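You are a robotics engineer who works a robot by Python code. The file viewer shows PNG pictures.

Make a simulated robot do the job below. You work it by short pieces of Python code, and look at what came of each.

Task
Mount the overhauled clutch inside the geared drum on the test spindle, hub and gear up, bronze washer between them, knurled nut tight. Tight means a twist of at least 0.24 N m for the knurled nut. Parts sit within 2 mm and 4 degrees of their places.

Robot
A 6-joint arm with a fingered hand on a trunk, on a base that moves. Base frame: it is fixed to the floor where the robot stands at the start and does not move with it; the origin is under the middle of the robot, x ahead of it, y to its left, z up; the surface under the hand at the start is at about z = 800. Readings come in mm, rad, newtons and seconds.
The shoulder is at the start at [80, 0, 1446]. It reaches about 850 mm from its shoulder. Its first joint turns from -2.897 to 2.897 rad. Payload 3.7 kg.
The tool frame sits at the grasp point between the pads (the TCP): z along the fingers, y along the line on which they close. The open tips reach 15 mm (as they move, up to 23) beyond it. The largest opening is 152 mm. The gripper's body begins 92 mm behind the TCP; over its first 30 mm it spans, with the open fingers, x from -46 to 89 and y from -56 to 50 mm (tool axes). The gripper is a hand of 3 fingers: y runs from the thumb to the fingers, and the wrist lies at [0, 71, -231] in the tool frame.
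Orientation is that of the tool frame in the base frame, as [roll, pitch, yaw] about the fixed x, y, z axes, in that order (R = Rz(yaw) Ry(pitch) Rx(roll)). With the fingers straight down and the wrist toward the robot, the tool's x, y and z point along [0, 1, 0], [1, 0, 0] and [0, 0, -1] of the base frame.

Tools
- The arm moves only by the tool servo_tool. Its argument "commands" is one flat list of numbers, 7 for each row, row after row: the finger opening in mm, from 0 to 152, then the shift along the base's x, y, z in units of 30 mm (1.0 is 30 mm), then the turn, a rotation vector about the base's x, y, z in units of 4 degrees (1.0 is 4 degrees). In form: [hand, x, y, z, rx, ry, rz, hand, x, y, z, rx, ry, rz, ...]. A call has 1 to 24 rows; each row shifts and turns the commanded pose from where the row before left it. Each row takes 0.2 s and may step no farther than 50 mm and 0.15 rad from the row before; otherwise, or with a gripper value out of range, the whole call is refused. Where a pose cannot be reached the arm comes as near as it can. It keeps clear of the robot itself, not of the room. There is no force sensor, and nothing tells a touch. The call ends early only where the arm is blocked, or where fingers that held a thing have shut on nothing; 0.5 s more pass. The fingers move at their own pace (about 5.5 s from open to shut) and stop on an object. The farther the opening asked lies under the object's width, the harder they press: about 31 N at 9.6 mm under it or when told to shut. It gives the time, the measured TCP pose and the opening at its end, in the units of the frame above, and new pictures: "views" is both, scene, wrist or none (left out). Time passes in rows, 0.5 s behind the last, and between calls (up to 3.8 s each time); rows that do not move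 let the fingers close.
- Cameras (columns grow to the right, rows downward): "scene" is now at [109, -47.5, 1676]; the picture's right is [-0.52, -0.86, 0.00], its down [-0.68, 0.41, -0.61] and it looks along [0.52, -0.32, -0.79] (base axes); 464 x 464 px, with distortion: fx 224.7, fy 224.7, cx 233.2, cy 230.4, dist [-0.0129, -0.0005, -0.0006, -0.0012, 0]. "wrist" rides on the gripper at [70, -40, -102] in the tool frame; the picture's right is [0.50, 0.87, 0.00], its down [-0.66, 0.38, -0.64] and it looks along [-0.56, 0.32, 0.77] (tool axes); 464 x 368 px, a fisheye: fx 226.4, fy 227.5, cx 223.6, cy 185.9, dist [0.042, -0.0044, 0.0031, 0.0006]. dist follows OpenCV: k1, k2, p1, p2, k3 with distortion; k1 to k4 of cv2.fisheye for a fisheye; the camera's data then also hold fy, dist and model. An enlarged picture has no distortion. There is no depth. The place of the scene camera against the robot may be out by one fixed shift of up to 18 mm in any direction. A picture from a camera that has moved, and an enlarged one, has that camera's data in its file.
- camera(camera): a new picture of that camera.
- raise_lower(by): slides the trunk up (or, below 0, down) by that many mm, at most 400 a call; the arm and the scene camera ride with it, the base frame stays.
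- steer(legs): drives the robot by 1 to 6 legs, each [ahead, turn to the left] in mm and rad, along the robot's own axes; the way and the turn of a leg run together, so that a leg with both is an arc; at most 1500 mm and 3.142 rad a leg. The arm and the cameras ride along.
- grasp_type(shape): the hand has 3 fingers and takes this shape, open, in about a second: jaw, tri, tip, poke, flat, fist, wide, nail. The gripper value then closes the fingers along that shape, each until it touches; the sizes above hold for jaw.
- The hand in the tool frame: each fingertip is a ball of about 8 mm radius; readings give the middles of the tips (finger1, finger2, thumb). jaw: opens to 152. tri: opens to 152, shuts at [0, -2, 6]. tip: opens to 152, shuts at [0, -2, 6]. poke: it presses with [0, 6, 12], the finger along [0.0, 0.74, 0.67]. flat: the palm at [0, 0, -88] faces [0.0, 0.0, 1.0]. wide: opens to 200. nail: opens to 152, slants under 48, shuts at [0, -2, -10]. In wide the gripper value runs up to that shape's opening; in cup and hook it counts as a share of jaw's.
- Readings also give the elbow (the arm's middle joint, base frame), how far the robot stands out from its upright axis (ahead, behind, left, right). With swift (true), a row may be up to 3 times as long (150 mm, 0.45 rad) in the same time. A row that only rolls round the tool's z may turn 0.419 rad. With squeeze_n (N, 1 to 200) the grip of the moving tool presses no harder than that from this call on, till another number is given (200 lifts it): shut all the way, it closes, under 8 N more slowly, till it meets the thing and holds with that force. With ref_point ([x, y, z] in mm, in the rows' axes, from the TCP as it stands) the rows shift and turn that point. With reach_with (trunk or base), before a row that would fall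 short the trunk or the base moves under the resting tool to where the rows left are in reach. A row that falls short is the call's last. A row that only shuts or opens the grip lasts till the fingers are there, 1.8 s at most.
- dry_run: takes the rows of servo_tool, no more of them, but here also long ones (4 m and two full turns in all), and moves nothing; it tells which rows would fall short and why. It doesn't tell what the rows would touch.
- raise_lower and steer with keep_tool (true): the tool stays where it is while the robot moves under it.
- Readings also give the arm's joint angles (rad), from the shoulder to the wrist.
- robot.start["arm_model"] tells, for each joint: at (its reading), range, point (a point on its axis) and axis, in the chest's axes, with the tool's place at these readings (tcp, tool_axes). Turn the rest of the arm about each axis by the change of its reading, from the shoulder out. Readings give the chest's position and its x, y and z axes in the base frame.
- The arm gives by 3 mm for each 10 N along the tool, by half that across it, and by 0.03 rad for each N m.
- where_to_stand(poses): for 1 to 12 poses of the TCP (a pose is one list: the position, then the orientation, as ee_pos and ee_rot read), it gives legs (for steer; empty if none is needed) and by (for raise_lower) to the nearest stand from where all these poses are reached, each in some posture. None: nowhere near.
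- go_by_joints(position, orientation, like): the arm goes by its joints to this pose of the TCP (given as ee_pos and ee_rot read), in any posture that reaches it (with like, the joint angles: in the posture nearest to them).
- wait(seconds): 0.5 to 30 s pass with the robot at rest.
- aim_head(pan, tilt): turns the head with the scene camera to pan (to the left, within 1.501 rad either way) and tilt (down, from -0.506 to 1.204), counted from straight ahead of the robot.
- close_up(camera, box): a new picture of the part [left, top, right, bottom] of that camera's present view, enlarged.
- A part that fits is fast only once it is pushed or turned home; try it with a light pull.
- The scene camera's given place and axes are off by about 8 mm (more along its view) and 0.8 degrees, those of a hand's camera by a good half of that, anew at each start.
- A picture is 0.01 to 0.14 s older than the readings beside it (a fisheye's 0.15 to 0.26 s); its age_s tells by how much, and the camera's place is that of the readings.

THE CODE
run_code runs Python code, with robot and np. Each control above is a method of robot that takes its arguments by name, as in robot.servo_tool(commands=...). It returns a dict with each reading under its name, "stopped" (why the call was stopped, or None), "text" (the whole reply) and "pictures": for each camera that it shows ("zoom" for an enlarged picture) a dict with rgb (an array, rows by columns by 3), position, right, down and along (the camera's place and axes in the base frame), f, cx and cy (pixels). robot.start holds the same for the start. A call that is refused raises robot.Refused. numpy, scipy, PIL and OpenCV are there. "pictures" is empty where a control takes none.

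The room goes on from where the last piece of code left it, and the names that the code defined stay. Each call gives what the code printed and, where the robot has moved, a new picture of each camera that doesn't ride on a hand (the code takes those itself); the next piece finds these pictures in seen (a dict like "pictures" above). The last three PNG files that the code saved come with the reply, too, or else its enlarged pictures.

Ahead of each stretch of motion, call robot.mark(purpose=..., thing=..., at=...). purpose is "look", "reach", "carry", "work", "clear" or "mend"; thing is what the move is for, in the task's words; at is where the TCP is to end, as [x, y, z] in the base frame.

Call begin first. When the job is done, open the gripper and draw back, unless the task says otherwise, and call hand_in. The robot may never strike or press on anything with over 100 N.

Request:
begin()

```text
The code runs in /workdir/runs/start0.
clock: 0.0
ee_pos: [537.2, 22.5, 922.3]
ee_rot: [3.14, 0.0, 1.571]
finger_gap: 152.0
shape: jaw
fingertips: [[73.3, 41.9, 5.6], [-73.1, 42.2, 5.6], [0.5, -83.9, 6.2]]
joint angles: [-0.042, 0.876, 0.0, 0.436, 0.03, -2.011, 0.045]
elbow: [368.1, 9.2, 1253.6]
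trunk travel left (down, up): [-806.0, 34.0]
robot x, y, heading: [-1.7, 1.2, -0.002]
stands out: [660.0, 268.0, 304.0, 304.0]
chest position: [0.4, -0.2, 1446.2]
chest axes: [[1.0, 0.0, 0.0], [0.0, 1.0, 0.0], [0.0, 0.0, 1.0]]
head pan, tilt: [-0.543, 0.913]
at 0 s; pictures: scene
```

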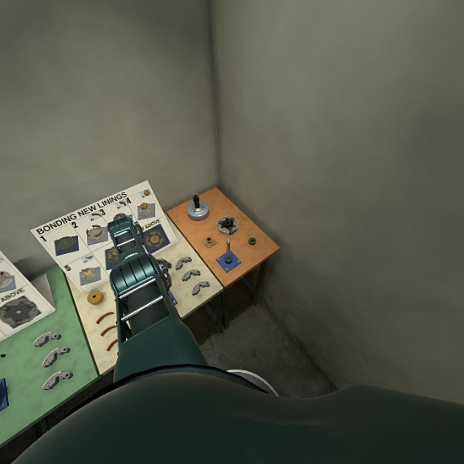

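```python
import numpy as np
from PIL import Image
print(robot.start.keys())
print(robot.start['arm_model'])
p=robot.start['pictures']['scene']
print({k:v for k,v in p.items() if k!='rgb'})
r=robot.close_up(camera='scene', box=[165,175,285,295])
print(r['text'])
z=r['pictures']['zoom']
print({k:v for k,v in z.items() if k!='rgb'}, z['rgb'].shape)
Image.fromarray(z['rgb']).save('z1.png')
r=robot.close_up(camera='scene', box=[20,170,220,370])
Image.fromarray(r['pictures']['zoom']['rgb']).save('z2.png')
r=robot.camera(camera='wrist')
Image.fromarray(r['pictures']['wrist']['rgb']).save('w.png')
print({k:v for k,v in r['pictures']['wrist'].items() if k!='rgb'})
```

```text
dict_keys(['stopped', 'text', 'clock', 'ee_pos', 'ee_rot', 'finger_gap', 'shape', 'fingertips', 'joint angles', 'elbow', 'trunk travel left (down, up)', 'robot x, y, heading', 'stands out', 'chest position', 'chest axes', 'head pan, tilt', 'pictures', 'arm_model'])
{'at': [-0.04224, 0.87633, 0.0, 0.43616, 0.03002, -2.0101, 0.0452], 'range': [[-2.86234, 2.86234], [-1.15192, 2.16421], [0.0, 0.0], [0.03491, 2.56563], [-2.86234, 2.86234], [-2.00713, 0.95993], [-3.00197, 3.00197]], 'point': [[79.9, 0.0, 98.3], [79.9, 0.0, 0.1], [158.5, 3.3, -65.5], [364.4, 12.0, -191.4], [436.3, 15.1, -246.7], [608.2, 22.4, -292.1], [563.3, 22.4, -345.7]], 'axis': [[0.0, 0.0, -1.0], [0.0423, -0.9991, 0.0], [0.0, 0.0, 0.0], [0.0423, -0.9991, 0.0], [0.966, 0.0409, -0.2554], [0.0346, -0.999, -0.029], [-0.6427, 0.0, -0.7661]], 'slides': [False, False, False, False, False, False, False], 'tcp': [537.6, 22.4, -522.7], 'tool_axes': [[0.0, 1.0, 0.0], [1.0, 0.0, 0.0001], [0.0001, 0.0, -1.0]]}
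{'position': array([ 109. ,  -47.5, 1676. ]), 'right': array([-0.5159, -0.8567,  0.    ]), 'down': array([-0.678 ,  0.4083, -0.6112]), 'along': array([ 0.5236, -0.3153, -0.7915]), 'f': 224.7, 'cx': 233.2, 'cy': 230.4, 'fy': 224.7, 'dist': array([-0.0129, -0.0005, -0.0006, -0.0012,  0.    ]), 'model': 'radial', 'age_s': 0.029}
3.86 times; it has an f, cx and cy of its own
{'position': array([ 109. ,  -47.5, 1676. ]), 'right': array([-0.5159, -0.8567,  0.    ]), 'down': array([-0.678 ,  0.4083, -0.6112]), 'along': array([ 0.5236, -0.3153, -0.7915]), 'f': 867.3, 'cx': 263.3, 'cy': 213.9, 'age_s': 0.029} (464, 464, 3)
{'position': array([ 496.4,   91.6, 1025.2]), 'right': array([ 0.8654,  0.501 , -0.0012]), 'down': array([ 0.3846, -0.6627,  0.6426]), 'along': array([ 0.3211, -0.5566, -0.7662]), 'f': 226.4, 'cx': 223.6, 'cy': 185.9, 'fy': 227.5, 'dist': array([ 0.042 , -0.0044,  0.0031,  0.0006]), 'model': 'fisheye', 'age_s': 0.188}
at 0 s; pictures: z1.png, z2.png, w.png
```

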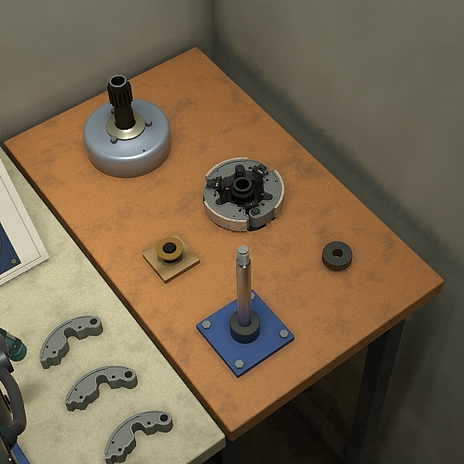

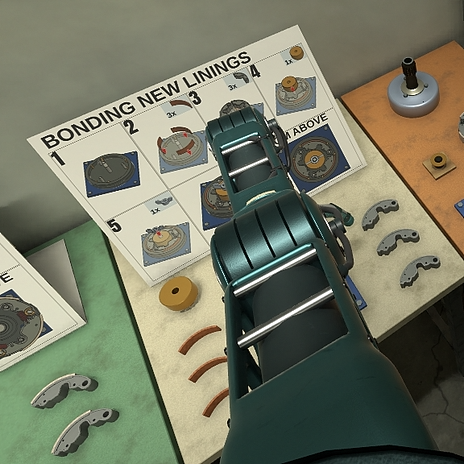

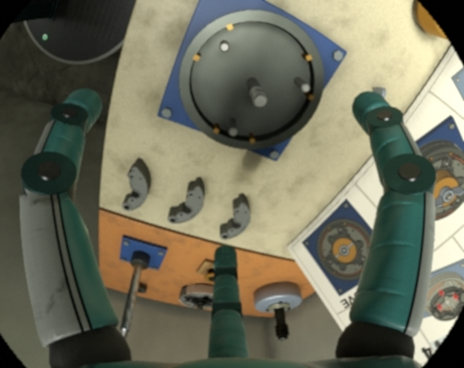

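```python
import cv2
from scipy.spatial.transform import Rotation as Rot
def ray(p,u,v):
    m=p.get('model')
    f=p['f']; fy=p.get('fy',f)
    K=np.array([[f,0,p['cx']],[0,fy,p['cy']],[0,0,1.]])
    pt=np.array([[[u,v]]],float)
    if m=='fisheye':
        x,y=cv2.fisheye.undistortPoints(pt,K,np.array(p['dist'],float))[0,0]
    elif m=='radial':
        x,y=cv2.undistortPoints(pt,K,np.array(p['dist'],float))[0,0]
    else:
        x,y=(u-p['cx'])/f,(v-p['cy'])/fy
    d=x*np.array(p['right'])+y*np.array(p['down'])+np.array(p['along'])
    return d/np.linalg.norm(d)
def onz(p,u,v,z):
    d=ray(p,u,v); o=np.array(p['position'])
    return o+d*(z-o[2])/d[2]
def proj(p,X):
    X=np.atleast_2d(np.array(X,float))-np.array(p['position'])
    C=np.stack([X@np.array(p['right']),X@np.array(p['down']),X@np.array(p['along'])],1)
    f=p['f']; fy=p.get('fy',f)
    K=np.array([[f,0,p['cx']],[0,fy,p['cy']],[0,0,1.]])
    m=p.get('model')
    if m=='fisheye':
        return cv2.fisheye.projectPoints(C[None],np.zeros(3),np.zeros(3),K,np.array(p['dist'],float))[0][0]
    d=np.array(p['dist'],float) if m=='radial' else np.zeros(5)
    return cv2.projectPoints(C,np.zeros(3),np.zeros(3),K,d)[0][:,0]
def zoom(cam,box,name=None,scale=2):
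    r=robot.close_up(camera=cam,box=[float(b) for b in box]); z=r['pictures']['zoom']
    if name:
        im=Image.fromarray(z['rgb']); im=im.resize((im.width*scale,im.height*scale),Image.BICUBIC); im.save(name)
    return z
np.set_printoptions(precision=2,suppress=True)
z0=z
for n,(u,v) in dict(spindle=(244,332),washer=(171,260),clutch=(244,200),drum=(128,150),nut=(337,259),c1=(228,436),c2=(443,283),c3=(196,47),c4=(4,143)).items():
    print(n,onz(z0,u,v,800))
a1=zoom('scene',[208,232,248,272],'a1.png')
a2=zoom('scene',[198,210,242,254],'a2.png')
a3=zoom('scene',[178,187,218,227],'a3.png')
```

```text
spindle [ 552.4  -288.49  800.  ]
washer [ 685.71 -262.7   800.  ]
clutch [ 720.8 -386.8  800. ]
drum [ 876.53 -295.98  800.  ]
nut [ 581.97 -437.86  800.  ]
c1 [ 451.79 -210.01  800.  ]
c2 [ 487.15 -527.39  800.  ]
c3 [1011.29 -473.09  800.  ]
c4 [ 975.23 -156.83  800.  ]
at 0 s; pictures: a1.png, a2.png, a3.png
```

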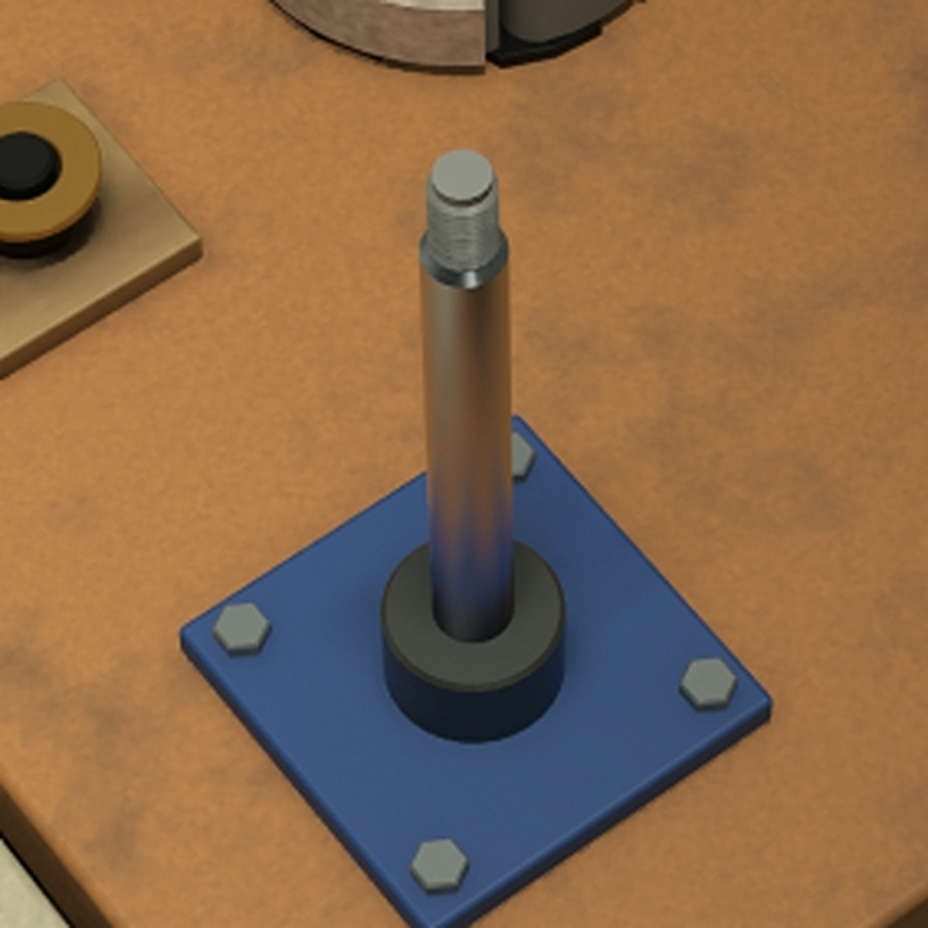

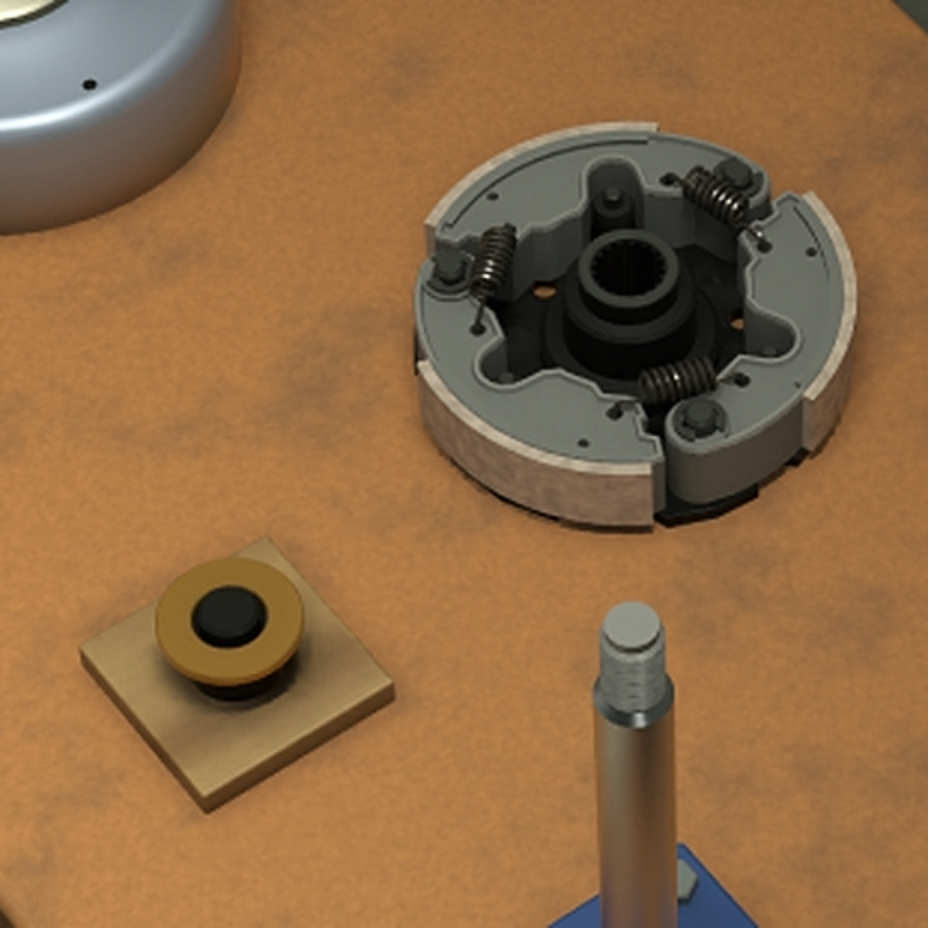

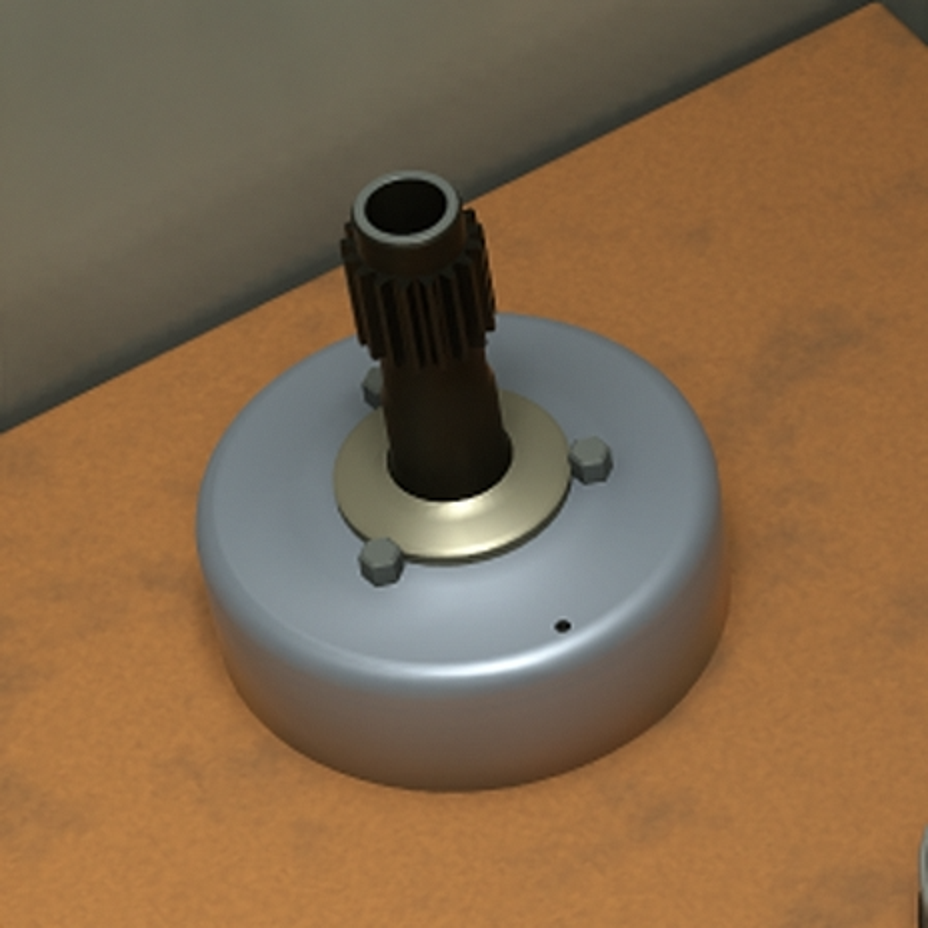

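```python
a4=zoom('scene',[240,229,264,253],'a4.png')
a5=zoom('scene',[197,229,222,254],'a5.png')
a6=zoom('scene',[0,160,304,464],'a6.png')
for a in (a1,a2,a3,a4,a5): print(a['f'],a['cx'],a['cy'])
```

```text
2605.4 291.8 -18.8
2369.5 370.9 215.4
2605.4 639.8 503.2
3416.0 -54.2 70.8
3416.0 592.1 63.7
at 0 s; pictures: a4.png, a5.png, a6.png
```

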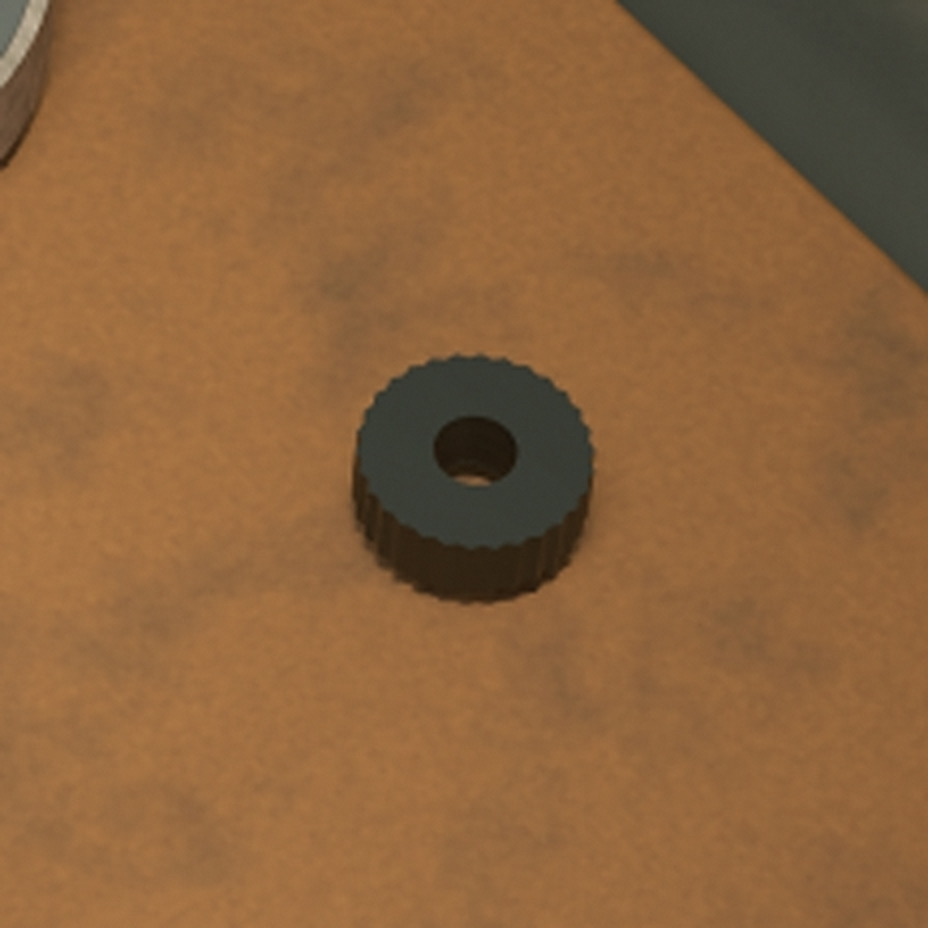

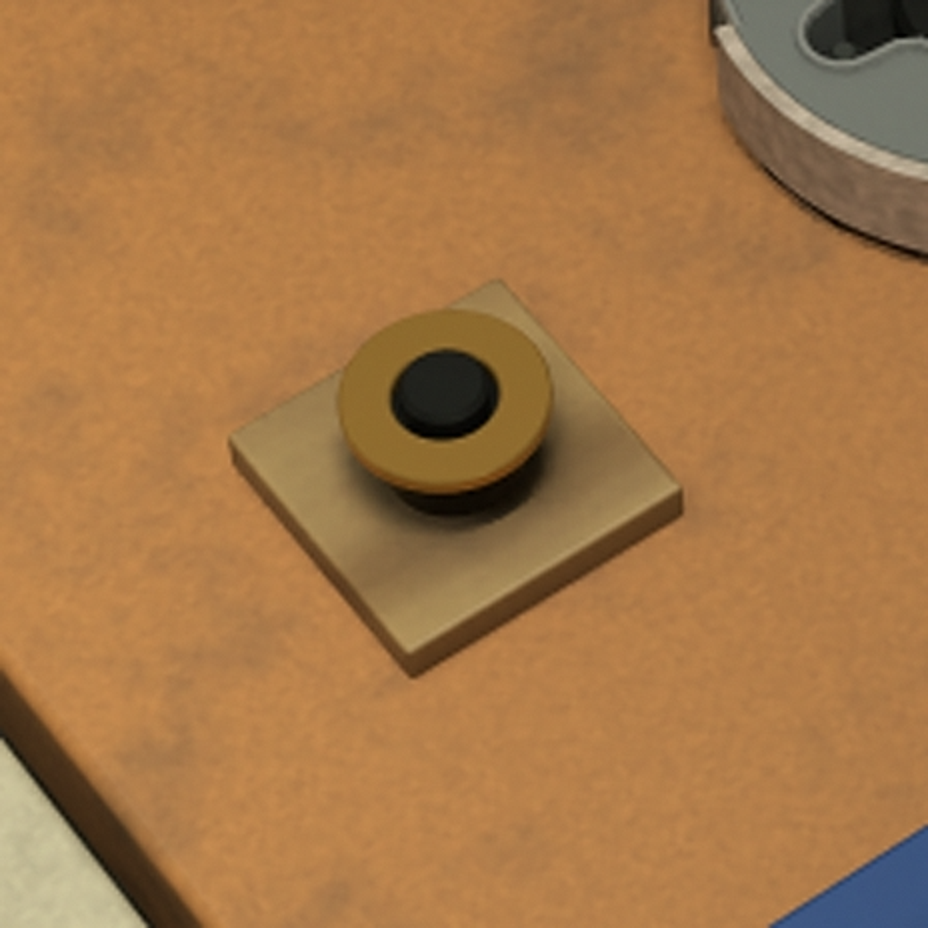

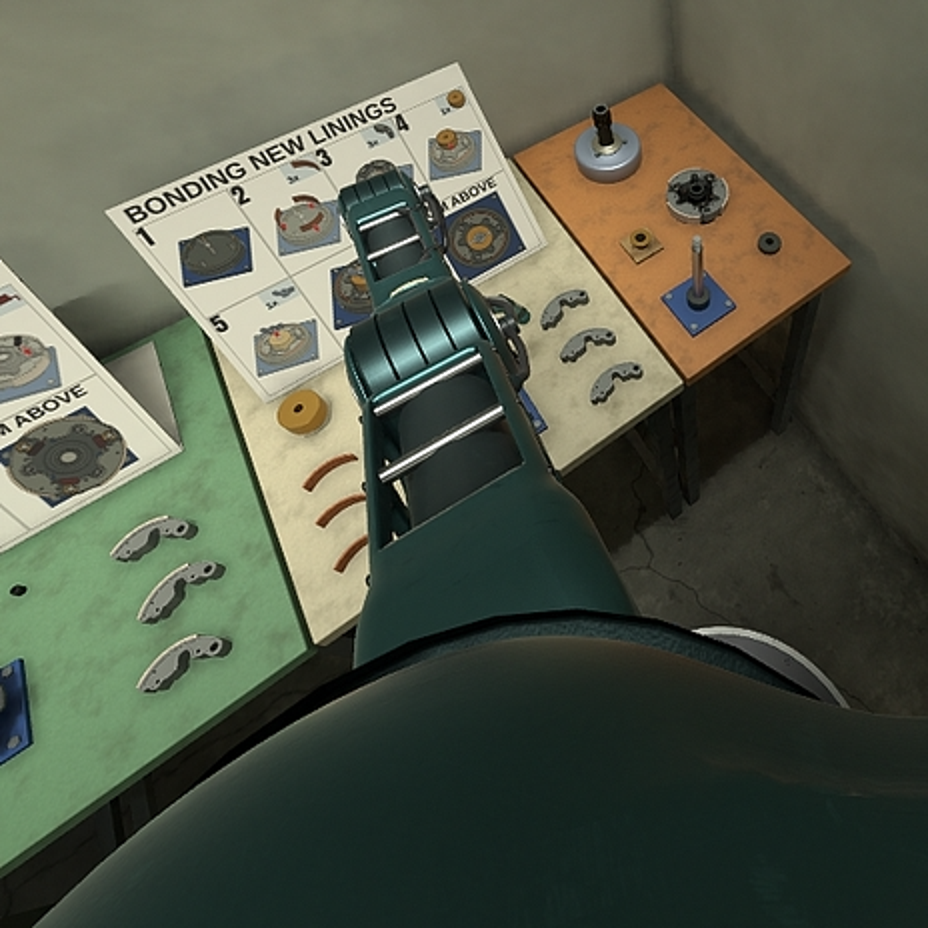

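```python
p0=robot.start['pictures']['scene']
print('wall/floor',onz(p0,268,303,0),onz(p0,338,388,0))
def U(z,u,v,s=2): return ((u+0.5)/s-0.5,(v+0.5)/s-0.5)
print('legs',onz(a6,*U(a6,690,503),0),onz(a6,*U(a6,778,434),0),onz(a6,*U(a6,675,517),0))
def onaxis(p,u,v,xy):
    d=ray(p,u,v); o=np.array(p['position']); t=((np.array(xy)-o[:2])@d[:2])/(d[:2]@d[:2]); return o+t*d
def dia(p,px,X,s=2): return px/s/p['f']*((X-p['position'])@p['along'])
# spindle
for q in [(181,648),(771,718)]: print(onz(a1,*U(a1,*q),800))
c=onz(a1,*U(a1,771,718),800); print('plate top',onaxis(a1,*U(a1,771,700),c[:2]))
A=onz(a1,*U(a1,181,631),806);B=onz(a1,*U(a1,771,700),806); S=(A+B)/2; print('S',S,np.linalg.norm(A-B)/2**.5)
for n,q,w in [('collar top',(473,613),183),('shoulder',(464,250),90),('thread start',(464,240),72),('top',(463,175),59)]:
    X=onaxis(a1,*U(a1,*q),S[:2]); print(n,X,dia(a1,w,X))
# nut
X=onz(a4,*U(a4,471,505),800); print('nut',X,dia(a4,237,X)); Y=onaxis(a4,*U(a4,475,451),X[:2]); print(Y,dia(a4,239,Y),dia(a4,85,Y))
# washer
A=onz(a5,*U(a5,231,461),800);B=onz(a5,*U(a5,683,513),800); W=(A+B)/2; print('W',W,np.linalg.norm(A-B)/2**.5)
print(onaxis(a5,*U(a5,683,489),B[:2]))
Y=onaxis(a5,*U(a5,445,395),W[:2]); print(Y,dia(a5,215,Y),dia(a5,108,Y))
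# clutch
X=onz(a2,*U(a2,634,360),800); print('clutch',X,dia(a2,440,X)); 
for q,w in [((628,268),100),((635,298),444)]:
    Y=onaxis(a2,*U(a2,*q),X[:2]); print(Y,dia(a2,w,Y))
# drum
X=onz(a3,*U(a3,472,590),800); print('drum',X,dia(a3,520,X)); 
for q,w in [((406,206),108),((406,206),80),((412,245),148),((425,315),145),((450,455),124),((460,505),524)]:
    Y=onaxis(a3,*U(a3,*q),X[:2]); print(Y,dia(a3,w,Y))
```

```text
wall/floor [ 488.03 -583.01    0.  ] [-166.9  -636.12    0.  ]
legs [ 497.28 -217.83    0.  ] [ 525.44 -490.14    0.  ] [ 488.52 -172.24    0.  ]
[ 585.62 -243.77  800.  ]
[ 513.97 -333.03  800.  ]
plate top [ 514.08 -332.88  806.86]
S [ 550.07 -288.68  806.  ] 80.55454259977006
collar top [ 550.06 -288.7   825.51] 34.422219656046565
shoulder [ 549.82 -289.14  945.77] 15.285123406898386
thread start [ 549.79 -289.19  948.75] 12.195515760136175
top [ 549.7  -289.34  967.76] 9.823277298043935
nut [ 580.9  -436.83  800.  ] 36.8820197094437
[ 581.13 -436.55  814.53] 36.79211679759728 13.085062459396523
W [ 686.5  -262.89  800.  ] 50.69025123820181
[ 663.82 -291.12  806.47]
[ 686.38 -263.21  824.58] 32.86156055867008 16.50720251319241
clutch [ 719.94 -385.52  800.  ] 103.97120502735311
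[ 720.31 -384.85  834.08] 23.06020735390538
[ 719.62 -386.09  823.1 ] 103.20486367196315
drum [ 885.03 -301.25  800.  ] 117.72443568355088
[ 884.78 -302.    918.45] 22.509486410463282
[ 884.78 -302.    918.45] 16.67369363738021
[ 884.85 -301.79  907.32] 31.095801693048088
[ 884.83 -301.85  886.77] 30.918237682948593
[ 884.86 -301.77  843.84] 27.248741422055474
[ 884.79 -301.96  827.81] 116.42655946054988
at 0 s; pictures: none, as the robot has not moved
```

```python
from scipy.optimize import least_squares
AM=robot.start['arm_model']
q0=np.array(AM['at']); PT=np.array(AM['point']); AX=np.array(AM['axis']); RG=np.array(AM['range'])
T0=np.array(AM['tcp']); R0=np.array(AM['tool_axes']).T
J=[0,1,3,4,5,6]
def fk(q,allp=False):
    R=np.eye(3); t=np.zeros(3); pts=[]
    for i in J:
        pts.append(R@PT[i]+t)
        a=AX[i]/np.linalg.norm(AX[i]); th=q[i]-q0[i]
        K=np.array([[0,-a[2],a[1]],[a[2],0,-a[0]],[-a[1],a[0],0]])
        Ri=np.eye(3)+np.sin(th)*K+(1-np.cos(th))*K@K
        t=R@(PT[i]-Ri@PT[i])+t; R=R@Ri
    if allp: return R@T0+t,R@R0,pts
    return R@T0+t,R@R0
def ik(p,R,seed):
    def res(x):
        q=np.zeros(7); q[J]=x; a,b=fk(q)
        return np.r_[a-p,300*Rot.from_matrix(b@R.T).as_rotvec()]
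    s=np.clip(np.array(seed)[J],RG[J,0]+1e-3,RG[J,1]-1e-3)
    o=least_squares(res,s,bounds=(RG[J,0],RG[J,1]),max_nfev=60)
    q=np.zeros(7); q[J]=o.x
    return q,np.linalg.norm(o.fun)
def Rdown(psi): # psi: heading (deg) of tool y in the base frame
    return Rot.from_euler('z',psi,degrees=True).as_matrix()@np.array([[0,1,0],[1,0,0],[0,0,-1.]]).T
print(np.linalg.norm(PT[3]-PT[1]),np.linalg.norm(PT[5]-PT[3]),R0.T@(PT[5]-T0),R0.T@AX[6],R0.T@(PT[6]-T0))
import time
t=time.time()
for dz in (-250,-350,-450):
  for dx in (350,420,500,600,700):
    s=''
    for psi in range(-180,180,20):
        best=1e9
        for seed in ([0,0.5,0,1.5,0,-1,0],[0,0.5,0,1.5,0.5,-1,2],[0,0.5,0,1.5,-0.5,-1,-2]):
            q,e=ik(np.array([dx,0,dz]),Rdown(psi),seed); best=min(best,e)
            if e<0.5: break
        s+='#' if best<0.5 else '.'
    print(dz,dx,s)
print(time.time()-t)
```

```text
343.1566697588727 263.98312446063676 [   0.     70.62 -230.59] [ 0.   -0.64  0.77] [   0.     25.72 -177.  ]
-250 350 ..................
-250 420 ..................
-250 500 ..................
-250 600 .###...........###
-250 700 .###...........###
-350 350 ..................
-350 420 .##.............##
-350 500 .###...........###
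-350 600 .####.........####
-350 700 .###...........###
-450 350 .###...........###
-450 420 .###...........###
-450 500 .####.........####
-450 600 .######.....######
-450 700 .#...............#
18.35192036628723
at 0 s; pictures: none, as the robot has not moved
```

```python
WT=R0.T@(PT[5]-T0); A7=R0.T@AX[6]; A7/=np.linalg.norm(A7)
L1=np.linalg.norm(PT[3]-PT[1]); L2=np.linalg.norm(PT[5]-PT[3])
def pitch(v): return np.arctan2(v[2],np.hypot(v[0],v[1]))
u0=pitch(PT[3]-PT[1]); f0=pitch(PT[5]-PT[3])
def rv(a,th): return Rot.from_rotvec(a/np.linalg.norm(a)*th).as_matrix()
qz=q0.copy(); qz[4:]=0
Rz_=fk(qz)[1]
def aik(p,R,flip=False):
    W=p+R@WT-PT[1]; d=np.linalg.norm(W)
    if d>L1+L2-0.05: return None
    q=np.zeros(7); q[0]=-np.arctan2(W[1],W[0])
    b=np.arccos(np.clip((d*d-L1*L1-L2*L2)/(2*L1*L2),-1,1))
    u=pitch(W)-np.arctan2(L2*np.sin(b),L1+L2*np.cos(b))
    q[1]=q0[1]+u-u0; q[3]=q0[3]+b-(f0-u0)
    Ra=rv(AX[0],q[0]-q0[0])@rv(AX[1],q[1]-q0[1]+q[3]-q0[3])
    M=Ra.T@R@Rz_.T
    ex=AX[4]/np.linalg.norm(AX[4]); ey=AX[1]-ex*(ex@AX[1]); ey/=np.linalg.norm(ey); B=np.stack([ex,ey,np.cross(ex,ey)],1)
    e=Rot.from_matrix(B.T@M@B).as_euler('XYX')
    if not flip: e=np.array([e[0]+np.pi,-e[1],e[2]+np.pi])
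    q[4:]=(e+np.pi)%(2*np.pi)-np.pi
    return q
def ok(q,m=0.0): return q is not None and np.all(q[J]>=RG[J,0]+m) and np.all(q[J]<=RG[J,1]-m)
print(aik(T0,R0),q0)
for dz in (-480,-515,-570,-650):
  for dx in (400,440,480,500,520,540,560,580,600,640):
    print(dz,dx,''.join('#' if ok(aik(np.array([dx,0,dz]),Rdown(psi))) else '.' for psi in range(0,181,5)))
def eul(R): return list(Rot.from_matrix(R).as_euler('xyz'))
for psi in (120,140):
  poses=[list(p)+eul(Rdown(psi)) for p in [(720,-386,832),(550,-289,1010),(550,-289,880),(686,-263,836),(885,-302,908),(550,-289,1090),(581,-437,822)]]
  print(robot.where_to_stand(poses=poses)['text'])
```

```text
[-0.04  0.88  0.    0.44  0.03 -2.01  0.05] [-0.04  0.88  0.    0.44  0.03 -2.01  0.05]
-480 400 ...................################..
-480 440 ...................################..
-480 480 .................##################..
-480 500 .................##################..
-480 520 ................###################..
-480 540 ...............####################..
-480 560 .............######################..
-480 580 .........##########################..
-480 600 ..............#####################..
-480 640 ....................###############..
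-515 400 ..................#################..
-515 440 .................##################..
-515 480 ...............####################..
-515 500 ..............#####################..
-515 520 .............######################..
-515 540 ...........########################..
-515 560 ........###########################..
-515 580 .............######################..
-515 600 .................##################..
-515 640 .......................############..
-570 400 ..............#####################..
-570 440 .............######################..
-570 480 ..........#########################..
-570 500 ...################################..
-570 520 ......#############################..
-570 540 ............#######################..
-570 560 ...............####################..
-570 580 ...................################..
-570 600 ......................##############.
-570 640 ..............................######.
-650 400 ####################################.
-650 440 ####################################.
-650 480 .............#######################.
-650 500 ................####################.
-650 520 ....................################.
-650 540 .......................#############.
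-650 560 ..........................##########.
-650 580 ...............................#####.
-650 600 .....................................
-650 640 .....................................
legs: None
by: None
legs: None
by: None
at 0 s; pictures: scene
```

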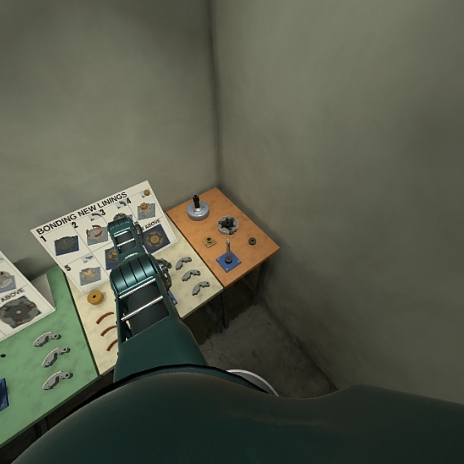

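```python
b1=zoom('scene',[190,280,310,400],'b1.png')
w0=robot.camera(camera='wrist')['pictures']['wrist']
b2=zoom('wrist',[10,0,150,110],'b2.png')
b3=zoom('wrist',[100,210,330,368],'b3.png')
print({k:v for k,v in b2.items() if k!='rgb'},b2['rgb'].shape)
print({k:v for k,v in b3.items() if k!='rgb'},b3['rgb'].shape)
```

```text
{'position': array([ 496.4,   91.6, 1025.2]), 'right': array([ 0.87,  0.5 , -0.  ]), 'down': array([ 0.38, -0.66,  0.64]), 'along': array([ 0.32, -0.56, -0.77]), 'f': 258.1, 'cx': 553.4, 'cy': 553.4, 'age_s': 0.188} (464, 464, 3)
{'position': array([ 496.4,   91.6, 1025.2]), 'right': array([ 0.87,  0.5 , -0.  ]), 'down': array([ 0.38, -0.66,  0.64]), 'along': array([ 0.32, -0.56, -0.77]), 'f': 331.4, 'cx': 253.0, 'cy': 28.6, 'age_s': 0.188} (464, 464, 3)
at 0 s; pictures: b1.png, b2.png, b3.png
```

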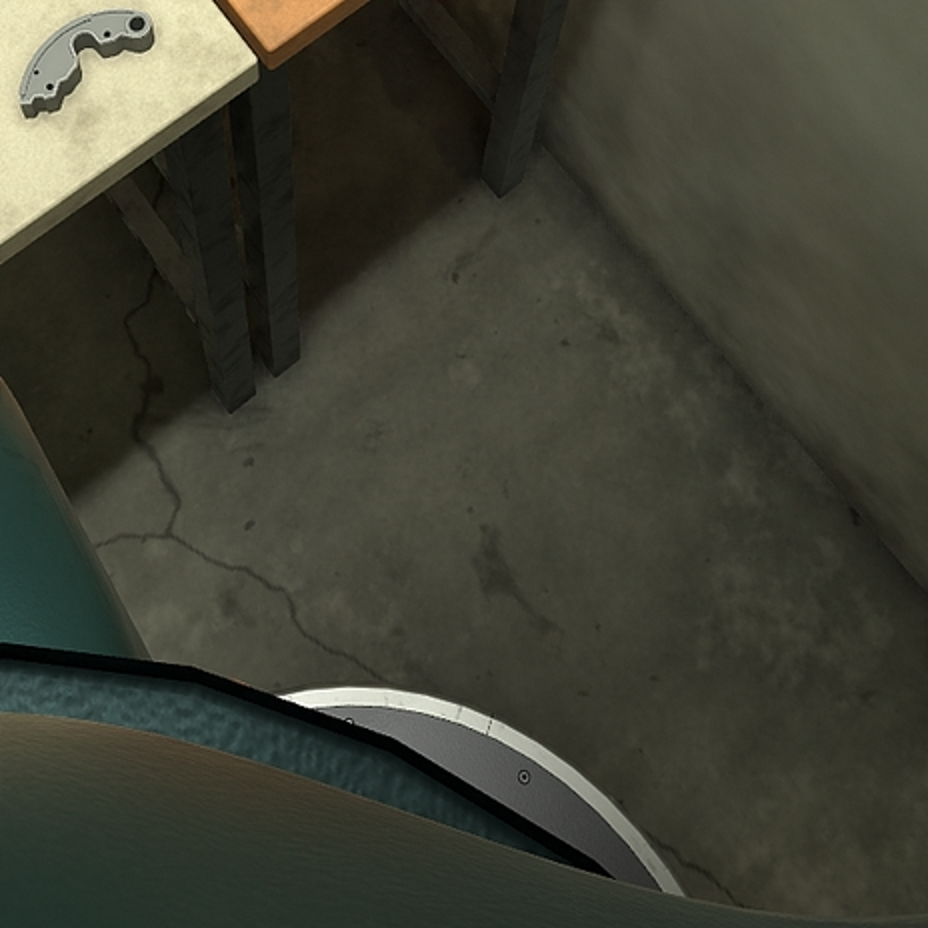

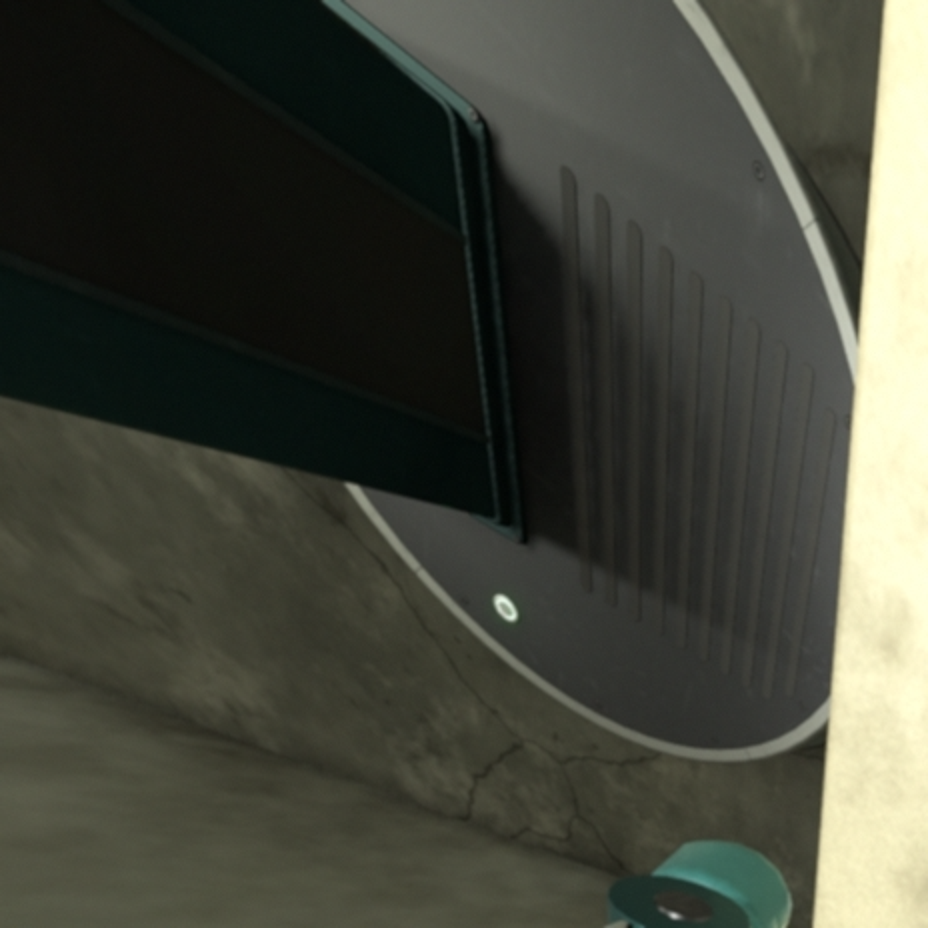

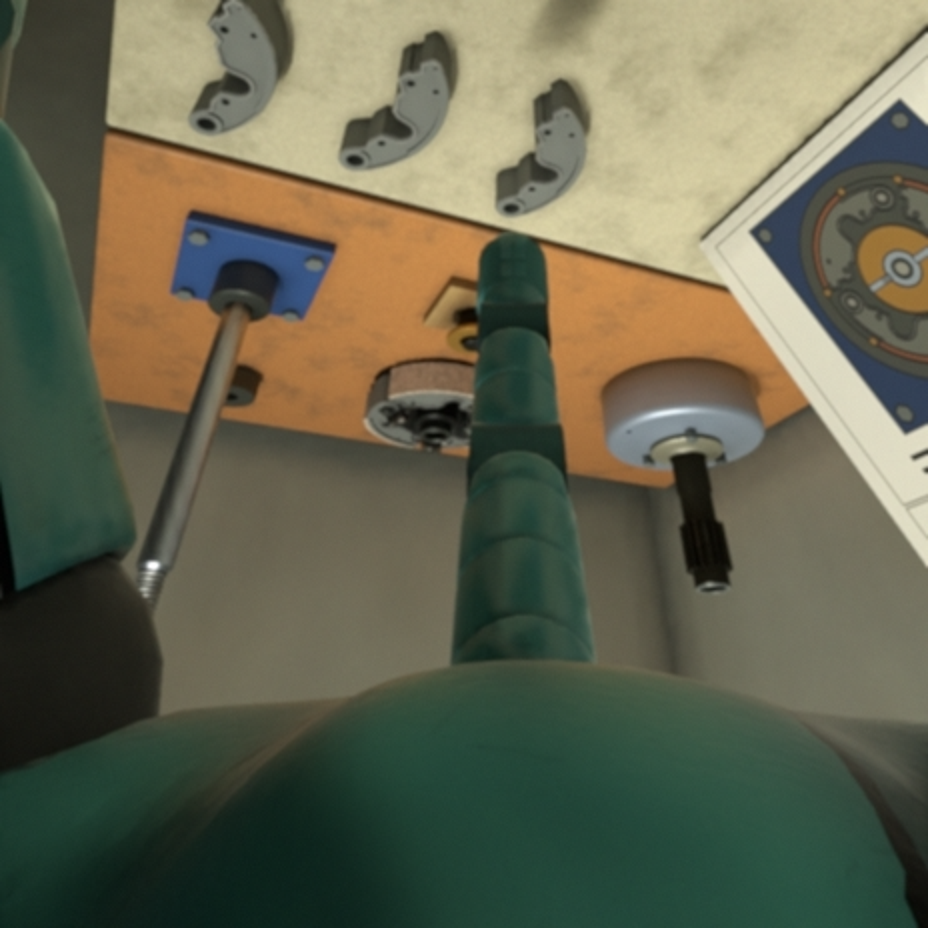

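```python
def tri(obs):
    A=np.zeros((3,3)); b=np.zeros(3); L=[]
    for p,u,v in obs:
        d=ray(p,u,v); M=np.eye(3)-np.outer(d,d); A+=M; b+=M@p['position']; L.append((M,p['position']))
    X=np.linalg.solve(A,b); return X,np.array([np.linalg.norm(M@(X-o)) for M,o in L])
for h in (200,280,350):
    print(h,[onz(b1,*U(b1,*q),h)[:2].round() for q in [(280,695),(380,686),(492,716),(600,790),(688,897)]])
    print(h,[onz(b2,*U(b2,*q),h)[:2].round() for q in [(697,0),(818,222),(858,350),(828,725),(720,762),(560,710),(414,571),(487,122),(526,540)]])
print('corner',tri([(b3,*U(b3,106,125)),(b1,*U(b1,257,62))]))
print('bolt',tri([(b3,*U(b3,197,239)),(a1,*U(a1,439,862))]))
print('bolt',tri([(b3,*U(b3,315,265)),(a1,*U(a1,241,626))]))
print('drum top',tri([(b3,*U(b3,713,587)),(a3,*U(a3,406,206))]))
print('hub top',tri([(b3,*U(b3,434,432)),(a2,*U(a2,628,268))]))
Bc=tri([(b3,*U(b3,700,243)),(a6,*U(a6,549,241))]); print('board',Bc)
for h in (900,950,1000,1050):
    X=onz(a6,*U(a6,459,63),h); print(X,proj(b3,Bc[0]+(X-Bc[0])*0.4)*2)
```

```text
200 [array([253., -88.]), array([ 220., -154.]), array([ 162., -214.]), array([  85., -255.]), array([   4., -271.])]
200 [array([ 38., 271.]), array([133., 224.]), array([177., 175.]), array([ 209., -132.]), array([  92., -246.]), array([ -88., -287.]), array([-219., -220.]), array([-106.,  136.]), array([-107., -129.])]
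280 [array([245., -86.]), array([ 214., -148.]), array([ 159., -205.]), array([  86., -244.]), array([  10., -259.])]
280 [array([ 82., 254.]), array([168., 211.]), array([208., 167.]), array([ 237., -111.]), array([ 131., -213.]), array([ -32., -250.]), array([-149., -190.]), array([-47., 131.]), array([ -49., -107.])]
350 [array([238., -84.]), array([ 208., -143.]), array([ 156., -197.]), array([  87., -234.]), array([  15., -248.])]
350 [array([121., 239.]), array([199., 200.]), array([235., 160.]), array([261., -92.]), array([ 166., -185.]), array([  18., -218.]), array([ -89., -163.]), array([  4., 128.]), array([  2., -89.])]
corner (array([ 447.59, -203.78,  804.53]), array([3.48, 3.48]))
bolt (array([ 508.06, -257.79,  815.84]), array([4.37, 4.37]))
bolt (array([ 571.95, -251.75,  813.99]), array([3.9, 3.9]))
drum top (array([ 880.82, -302.88,  918.81]), array([2.95, 2.95]))
hub top (array([ 715.4 , -385.14,  832.55]), array([4.93, 4.93]))
board (array([ 770.25, -142.43,  795.72]), array([5.34, 5.34]))
[1140.68 -142.5   900.  ] [[907.55 375.55]]
[1074.21 -136.38  950.  ] [[896.3  398.17]]
[1007.73 -130.26 1000.  ] [[883.46 423.96]]
[ 941.26 -124.14 1050.  ] [[868.69 453.65]]
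at 0 s; pictures: none, as the robot has not moved
```

```python
C=np.array([720,-385.5])
for q in [(420,365),(652,470),(808,400),(810,195),(657,124),(427,222)]:
    X=onz(a2,*U(a2,*q),823)[:2]-C; print(np.degrees(np.arctan2(X[1],X[0])).round(),np.linalg.norm(X).round(1))
def Rz(a): return Rot.from_euler('z',a).as_matrix()
def sik(p,R,stand):
    x,y,h,zc=stand; return aik(Rz(-h)@(np.array(p,float)-[x,y,zc]),Rz(-h)@R)
st=(185,-107,-0.3)
for n,p in [('clutch',(718,-386,830)),('clutchup',(718,-386,1020)),('sp1020',(548,-289,1020)),('sp880',(548,-289,880)),('washer',(685,-263,836)),('drum',(883,-302,908)),('sp1100',(548,-289,1100)),('nut',(580,-437,822))]:
    for psi in (100,115,130):
        zs=[zc for zc in range(1100,1481,10) if ok(sik(p,Rdown(psi),st+(zc,)),0.04)]
        print(n,psi,(zs[0],zs[-1]) if zs else None,end=' | ')
    print()
```

```text
81.0 52.4
155.0 50.4
-158.0 50.6
-84.0 52.2
-37.0 54.1
33.0 53.8
clutch 100 (1100, 1420) | clutch 115 (1100, 1440) | clutch 130 (1100, 1450) | 
clutchup 100 (1250, 1480) | clutchup 115 (1220, 1480) | clutchup 130 (1210, 1480) | 
sp1020 100 (1410, 1480) | sp1020 115 (1390, 1480) | sp1020 130 (1370, 1480) | 
sp880 100 (1270, 1480) | sp880 115 (1250, 1480) | sp880 130 (1230, 1480) | 
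washer 100 (1190, 1480) | washer 115 (1150, 1480) | washer 130 (1130, 1480) | 
drum 100 None | drum 115 (1100, 1220) | drum 130 (1100, 1280) | 
sp1100 100 None | sp1100 115 (1470, 1480) | sp1100 130 (1450, 1480) | 
nut 100 (1120, 1480) | nut 115 (1110, 1480) | nut 130 (1440, 1480) |
at 0 s; pictures: none, as the robot has not moved
```

```python
S_={'p':np.array(robot.start['ee_pos'],float),'R':Rdown(0),'g':152.0}
LOG=[]
def RR(r): return Rot.from_euler('xyz',r['ee_rot']).as_matrix()
def psi_of(R): return np.degrees(np.arctan2(R[1,0],R[0,0]))-90 if np.degrees(np.arctan2(R[1,0],R[0,0]))>-90 else np.degrees(np.arctan2(R[1,0],R[0,0]))+270
def show(r):
    global last
    last=r; LOG.append({k:v for k,v in r.items() if k!='pictures'})
    R=RR(r)
    print('t',r['clock'],'pos',np.array(r['ee_pos']),'psi %.2f'%psi_of(R),'z-axis(deg)',np.degrees(R[:2,2]),'gap',r['finger_gap'],'stopped',r['stopped'])
    print('   q',np.array(r['joint angles']),'chest',np.array(r['chest position']),'tips',np.array(r['fingertips']).tolist())
def rows_of(poses):
    p,R=S_['p'],S_['R']; out=[]
    for pn,Rn,g in poses:
        out.append([float(g)]+list((np.array(pn)-p)/30)+list(np.degrees(Rot.from_matrix(Rn@R.T).as_rotvec())/4)); p,R=np.array(pn,float),Rn
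    return np.array(out)
def run(poses,dry=False,**kw):
    rows=rows_of(poses)
    if dry:
        print('rows',len(rows),'max step',np.linalg.norm(rows[:,1:4],axis=1).max()*30,np.radians(np.linalg.norm(rows[:,4:],axis=1).max()*4))
        print(robot.dry_run(commands=[float(x) for x in rows.ravel()])['text']); return
    r=robot.servo_tool(commands=[float(x) for x in rows.ravel()],**kw)
    S_['p'],S_['R'],S_['g']=np.array(poses[-1][0],float),poses[-1][1],poses[-1][2]
    show(r); return r
def prof(n,a=0.25):
    t=np.linspace(0,1,n+1)[1:]; v=1/(1-a)
    return np.where(t<a,v*t*t/(2*a),np.where(t>1-a,1-v*(1-t)**2/(2*a),v*(t-a/2)))
ch=np.array(robot.start['chest position'])
pA=Rz(0.55)@(np.array([548,-289,1040.])-[185,-104,0]); RA=Rz(0.55)@Rdown(115)
qA=aik(pA-ch,RA); print(pA,qA)
poses=[]
for s in prof(24,0.15):
    q=q0+(qA-q0)*s; p,R=fk(q)
    # keep the TCP on a straight line in plan, use the joint path's lean
    pl=S_['p']+(pA-S_['p'])*s
    Rt=Rdown(psi_of(RA)*s)
    lean=0
    while True:
        Rl=rv(np.array([0,-1.,0]),np.radians(lean))@Rt; qq=aik(pl-ch,Rl)
        if (qq is not None and qq[5]>-2.007+min(0.06,s*0.5)) or lean>60: break
        lean+=1
    print('%.2f'%s,p+ch,np.degrees(R[:2,2]),'| straight lean',lean,qq)
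```

```text
[ 406.16   32.02 1040.  ] [-0.26  0.09  0.    2.27 -0.52 -1.82 -2.57]
0.01 [539.62  23.73 923.13] [0.49 0.47] | straight lean 28 [-0.06  0.34  0.    1.45  0.   -2.    0.04]
0.03 [544.23  28.32 922.26] [1.88 1.88] | straight lean 30 [-0.07  0.31  0.    1.5  -0.04 -1.99  0.  ]
0.06 [550.99  36.01 921.51] [3.96 4.25] | straight lean 33 [-0.09  0.26  0.    1.58 -0.1  -1.96 -0.07]
0.11 [558.34  46.43 921.79] [6.31 7.46] | straight lean 35 [-0.12  0.22  0.    1.65 -0.18 -1.95 -0.16]
0.16 [563.63  57.09 923.48] [ 8.14 10.74] | straight lean 36 [-0.15  0.19  0.    1.7  -0.27 -1.94 -0.26]
0.21 [566.43  67.18 926.36] [ 9.34 13.83] | straight lean 36 [-0.17  0.16  0.    1.74 -0.35 -1.95 -0.37]
0.25 [566.79  76.47 930.2 ] [ 9.93 16.64] | straight lean 36 [-0.2   0.14  0.    1.79 -0.43 -1.94 -0.47]
0.30 [564.82  84.73 934.77] [ 9.96 19.11] | straight lean 35 [-0.23  0.13  0.    1.82 -0.51 -1.94 -0.59]
0.35 [560.67  91.78 939.88] [ 9.5  21.16] | straight lean 34 [-0.25  0.11  0.    1.85 -0.58 -1.94 -0.71]
0.40 [554.55  97.43 945.4 ] [ 8.64 22.74] | straight lean 32 [-0.27  0.11  0.    1.88 -0.65 -1.94 -0.84]
0.45 [546.68 101.54 951.18] [ 7.47 23.8 ] | straight lean 29 [-0.29  0.11  0.    1.9  -0.71 -1.95 -0.99]
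0.50 [537.31 104.   957.18] [ 6.1  24.32] | straight lean 26 [-0.3   0.11  0.    1.92 -0.75 -1.94 -1.14]
0.55 [526.69 104.72 963.35] [ 4.62 24.27] | straight lean 22 [-0.31  0.13  0.    1.94 -0.79 -1.95 -1.31]
0.60 [515.07 103.66 969.7 ] [ 3.14 23.64] | straight lean 18 [-0.31  0.14  0.    1.96 -0.81 -1.94 -1.47]
0.65 [502.69 100.79 976.27] [ 1.75 22.44] | straight lean 13 [-0.31  0.16  0.    1.96 -0.82 -1.95 -1.65]
0.70 [489.77  96.14 983.15] [ 0.53 20.69] | straight lean 9 [-0.3   0.17  0.    1.98 -0.81 -1.94 -1.81]
0.75 [476.49  89.75 990.44] [-0.44 18.41] | straight lean 4 [-0.29  0.19  0.    1.99 -0.78 -1.94 -1.98]
0.79 [463.03  81.69 998.27] [-1.11 15.66] | straight lean 0 [-0.28  0.2   0.    2.   -0.75 -1.94 -2.12]
0.84 [ 449.48   72.06 1006.76] [-1.43 12.46] | straight lean 0 [-0.28  0.17  0.    2.07 -0.71 -1.91 -2.23]
0.89 [ 435.94   60.96 1016.07] [-1.39  8.89] | straight lean 0 [-0.28  0.15  0.    2.13 -0.66 -1.87 -2.34]
0.94 [ 423.12   49.18 1025.79] [-1.   5.2] | straight lean 0 [-0.27  0.12  0.    2.19 -0.6  -1.84 -2.44]
0.97 [ 413.77   39.88 1033.5 ] [-0.5   2.35] | straight lean 0 [-0.27  0.11  0.    2.23 -0.56 -1.83 -2.51]
0.99 [ 408.16   34.05 1038.39] [-0.12  0.59] | straight lean 0 [-0.26  0.1   0.    2.26 -0.53 -1.82 -2.55]
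1.00 [ 406.29   32.06 1040.07] [ 0.02 -0.  ] | straight lean 0 [-0.26  0.09  0.    2.27 -0.52 -1.82 -2.57]
at 0 s; pictures: none, as the robot has not moved
```

```python
poses=[]
for s in prof(22,0.15):
    q=q0+(qA-q0)*s; q[1]+=0.09*np.sin(np.pi*s); q[5]+=0.05*np.sin(np.pi*s); p,R=fk(q)
    poses.append((p+ch,Rot.from_matrix(R).as_matrix(),132))
poses[-1]=(pA,RA,132)
tips=np.array(robot.start['fingertips'])
print([round((p+tips@R.T)[:,2].min()-8) for p,R,g in poses])
print([round((p+tips@R.T)[:,0].max()+8) for p,R,g in poses])
run(poses,dry=True)
```

```text
[909, 907, 906, 907, 910, 914, 920, 927, 934, 942, 950, 957, 965, 972, 979, 986, 994, 1002, 1011, 1019, 1024, 1026]
[593, 607, 629, 654, 675, 689, 698, 701, 697, 689, 675, 657, 636, 611, 584, 555, 539, 524, 508, 495, 487, 484]
rows 22 max step 26.95740825169924 0.1644679129805568
every row is in reach
fingertips at the last pose, as now bent (base frame): [[331.0, -6.0, 1035.0], [412.0, 116.0, 1035.0], [476.0, -15.0, 1035.0]]
at 0 s; pictures: scene
```

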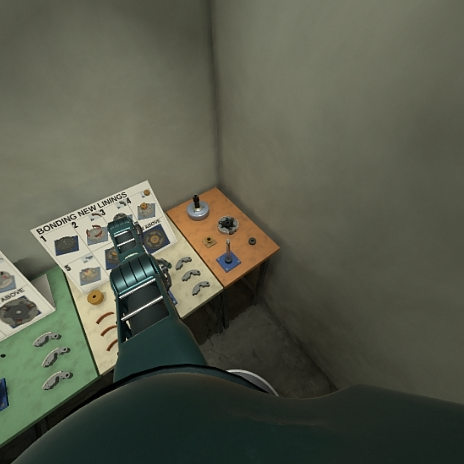

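```python
print('board left',onz(a6,*U(a6,262,404),800))
poses=[]
for s in prof(24,0.12):
    q=q0+(qA-q0)*s; q[1]+=0.07*np.sin(np.pi*s); q[5]+=0.03*np.sin(np.pi*s); p,R=fk(q)
    poses.append((p+ch,Rot.from_matrix(R).as_matrix(),132))
poses[-1]=(pA,RA,132)
rw=rows_of(poses); mx=np.radians(np.linalg.norm(rw[:,4:],axis=1).max()*4); print(mx,min((p+tips@R.T)[:,2].min()-8 for p,R,g in poses))
assert mx<0.15
robot.mark(purpose='reach',thing='clutch',at=[718,-386,832])
r=run(poses,views='wrist')
print(r['text'])
Image.fromarray(r['pictures']['wrist']['rgb']).save('w.png')
```

```text
board left [721.73 297.89 800.  ]
0.14410815327924592 904.2756510333193
t 5.2 pos [ 408.3   30.9 1041.2] psi 146.47 z-axis(deg) [0.03 0.11] gap 130.2 stopped None
   q [-0.26  0.1   0.    2.26 -0.52 -1.82 -2.57] chest [   0.3   -0.2 1446.2] tips [[64.6, 36.0, 7.2], [-64.2, 37.1, 7.1], [0.0, -74.9, 5.1]]
clock: 5.2
ee_pos: [408.3, 30.9, 1041.2]
ee_rot: [3.141, 0.002, -2.156]
finger_gap: 130.2
shape: jaw
fingertips: [[64.6, 36.0, 7.2], [-64.2, 37.1, 7.1], [0.0, -74.9, 5.1]]
joint angles: [-0.257, 0.099, 0.0, 2.264, -0.517, -1.817, -2.571]
elbow: [146.2, 15.7, 1108.8]
joints allow a turn about the tool's z of: [0.349, -0.524]
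trunk travel left (down, up): [-806.0, 34.0]
robot x, y, heading: [-1.7, 1.2, -0.002]
stands out: [486.0, 268.0, 304.0, 304.0]
chest position: [0.3, -0.2, 1446.2]
chest axes: [[1.0, 0.0, 0.0], [0.0, 1.0, 0.0], [0.0, 0.0, 1.0]]
head pan, tilt: [-0.543, 0.913]
at 5 s; pictures: scene, w.png
```

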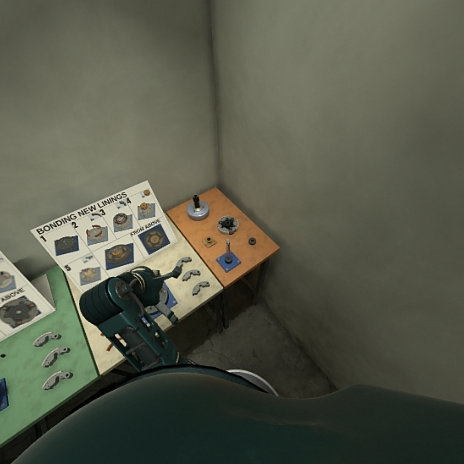

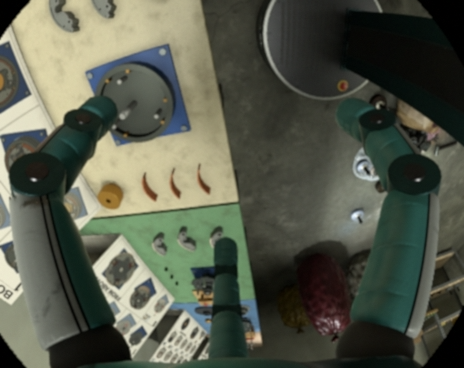

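```python
r=robot.camera(camera='wrist'); print(r.keys()); print(r['text']); wA=r['pictures']['wrist']; print(wA['position'])
print(last['pictures']['wrist']['position'])
h1=zoom('scene',[110,245,200,335],'h1.png')
h2=zoom('wrist',[0,60,170,230],'h2.png')
h3=zoom('wrist',[290,60,460,230],'h3.png')
```

```text
dict_keys(['stopped', 'text', 'taken', 'pictures'])
taken
[ 402.2  -48.6 1143.8]
[ 402.2  -48.6 1143.8]
at 5 s; pictures: h1.png, h2.png, h3.png
```

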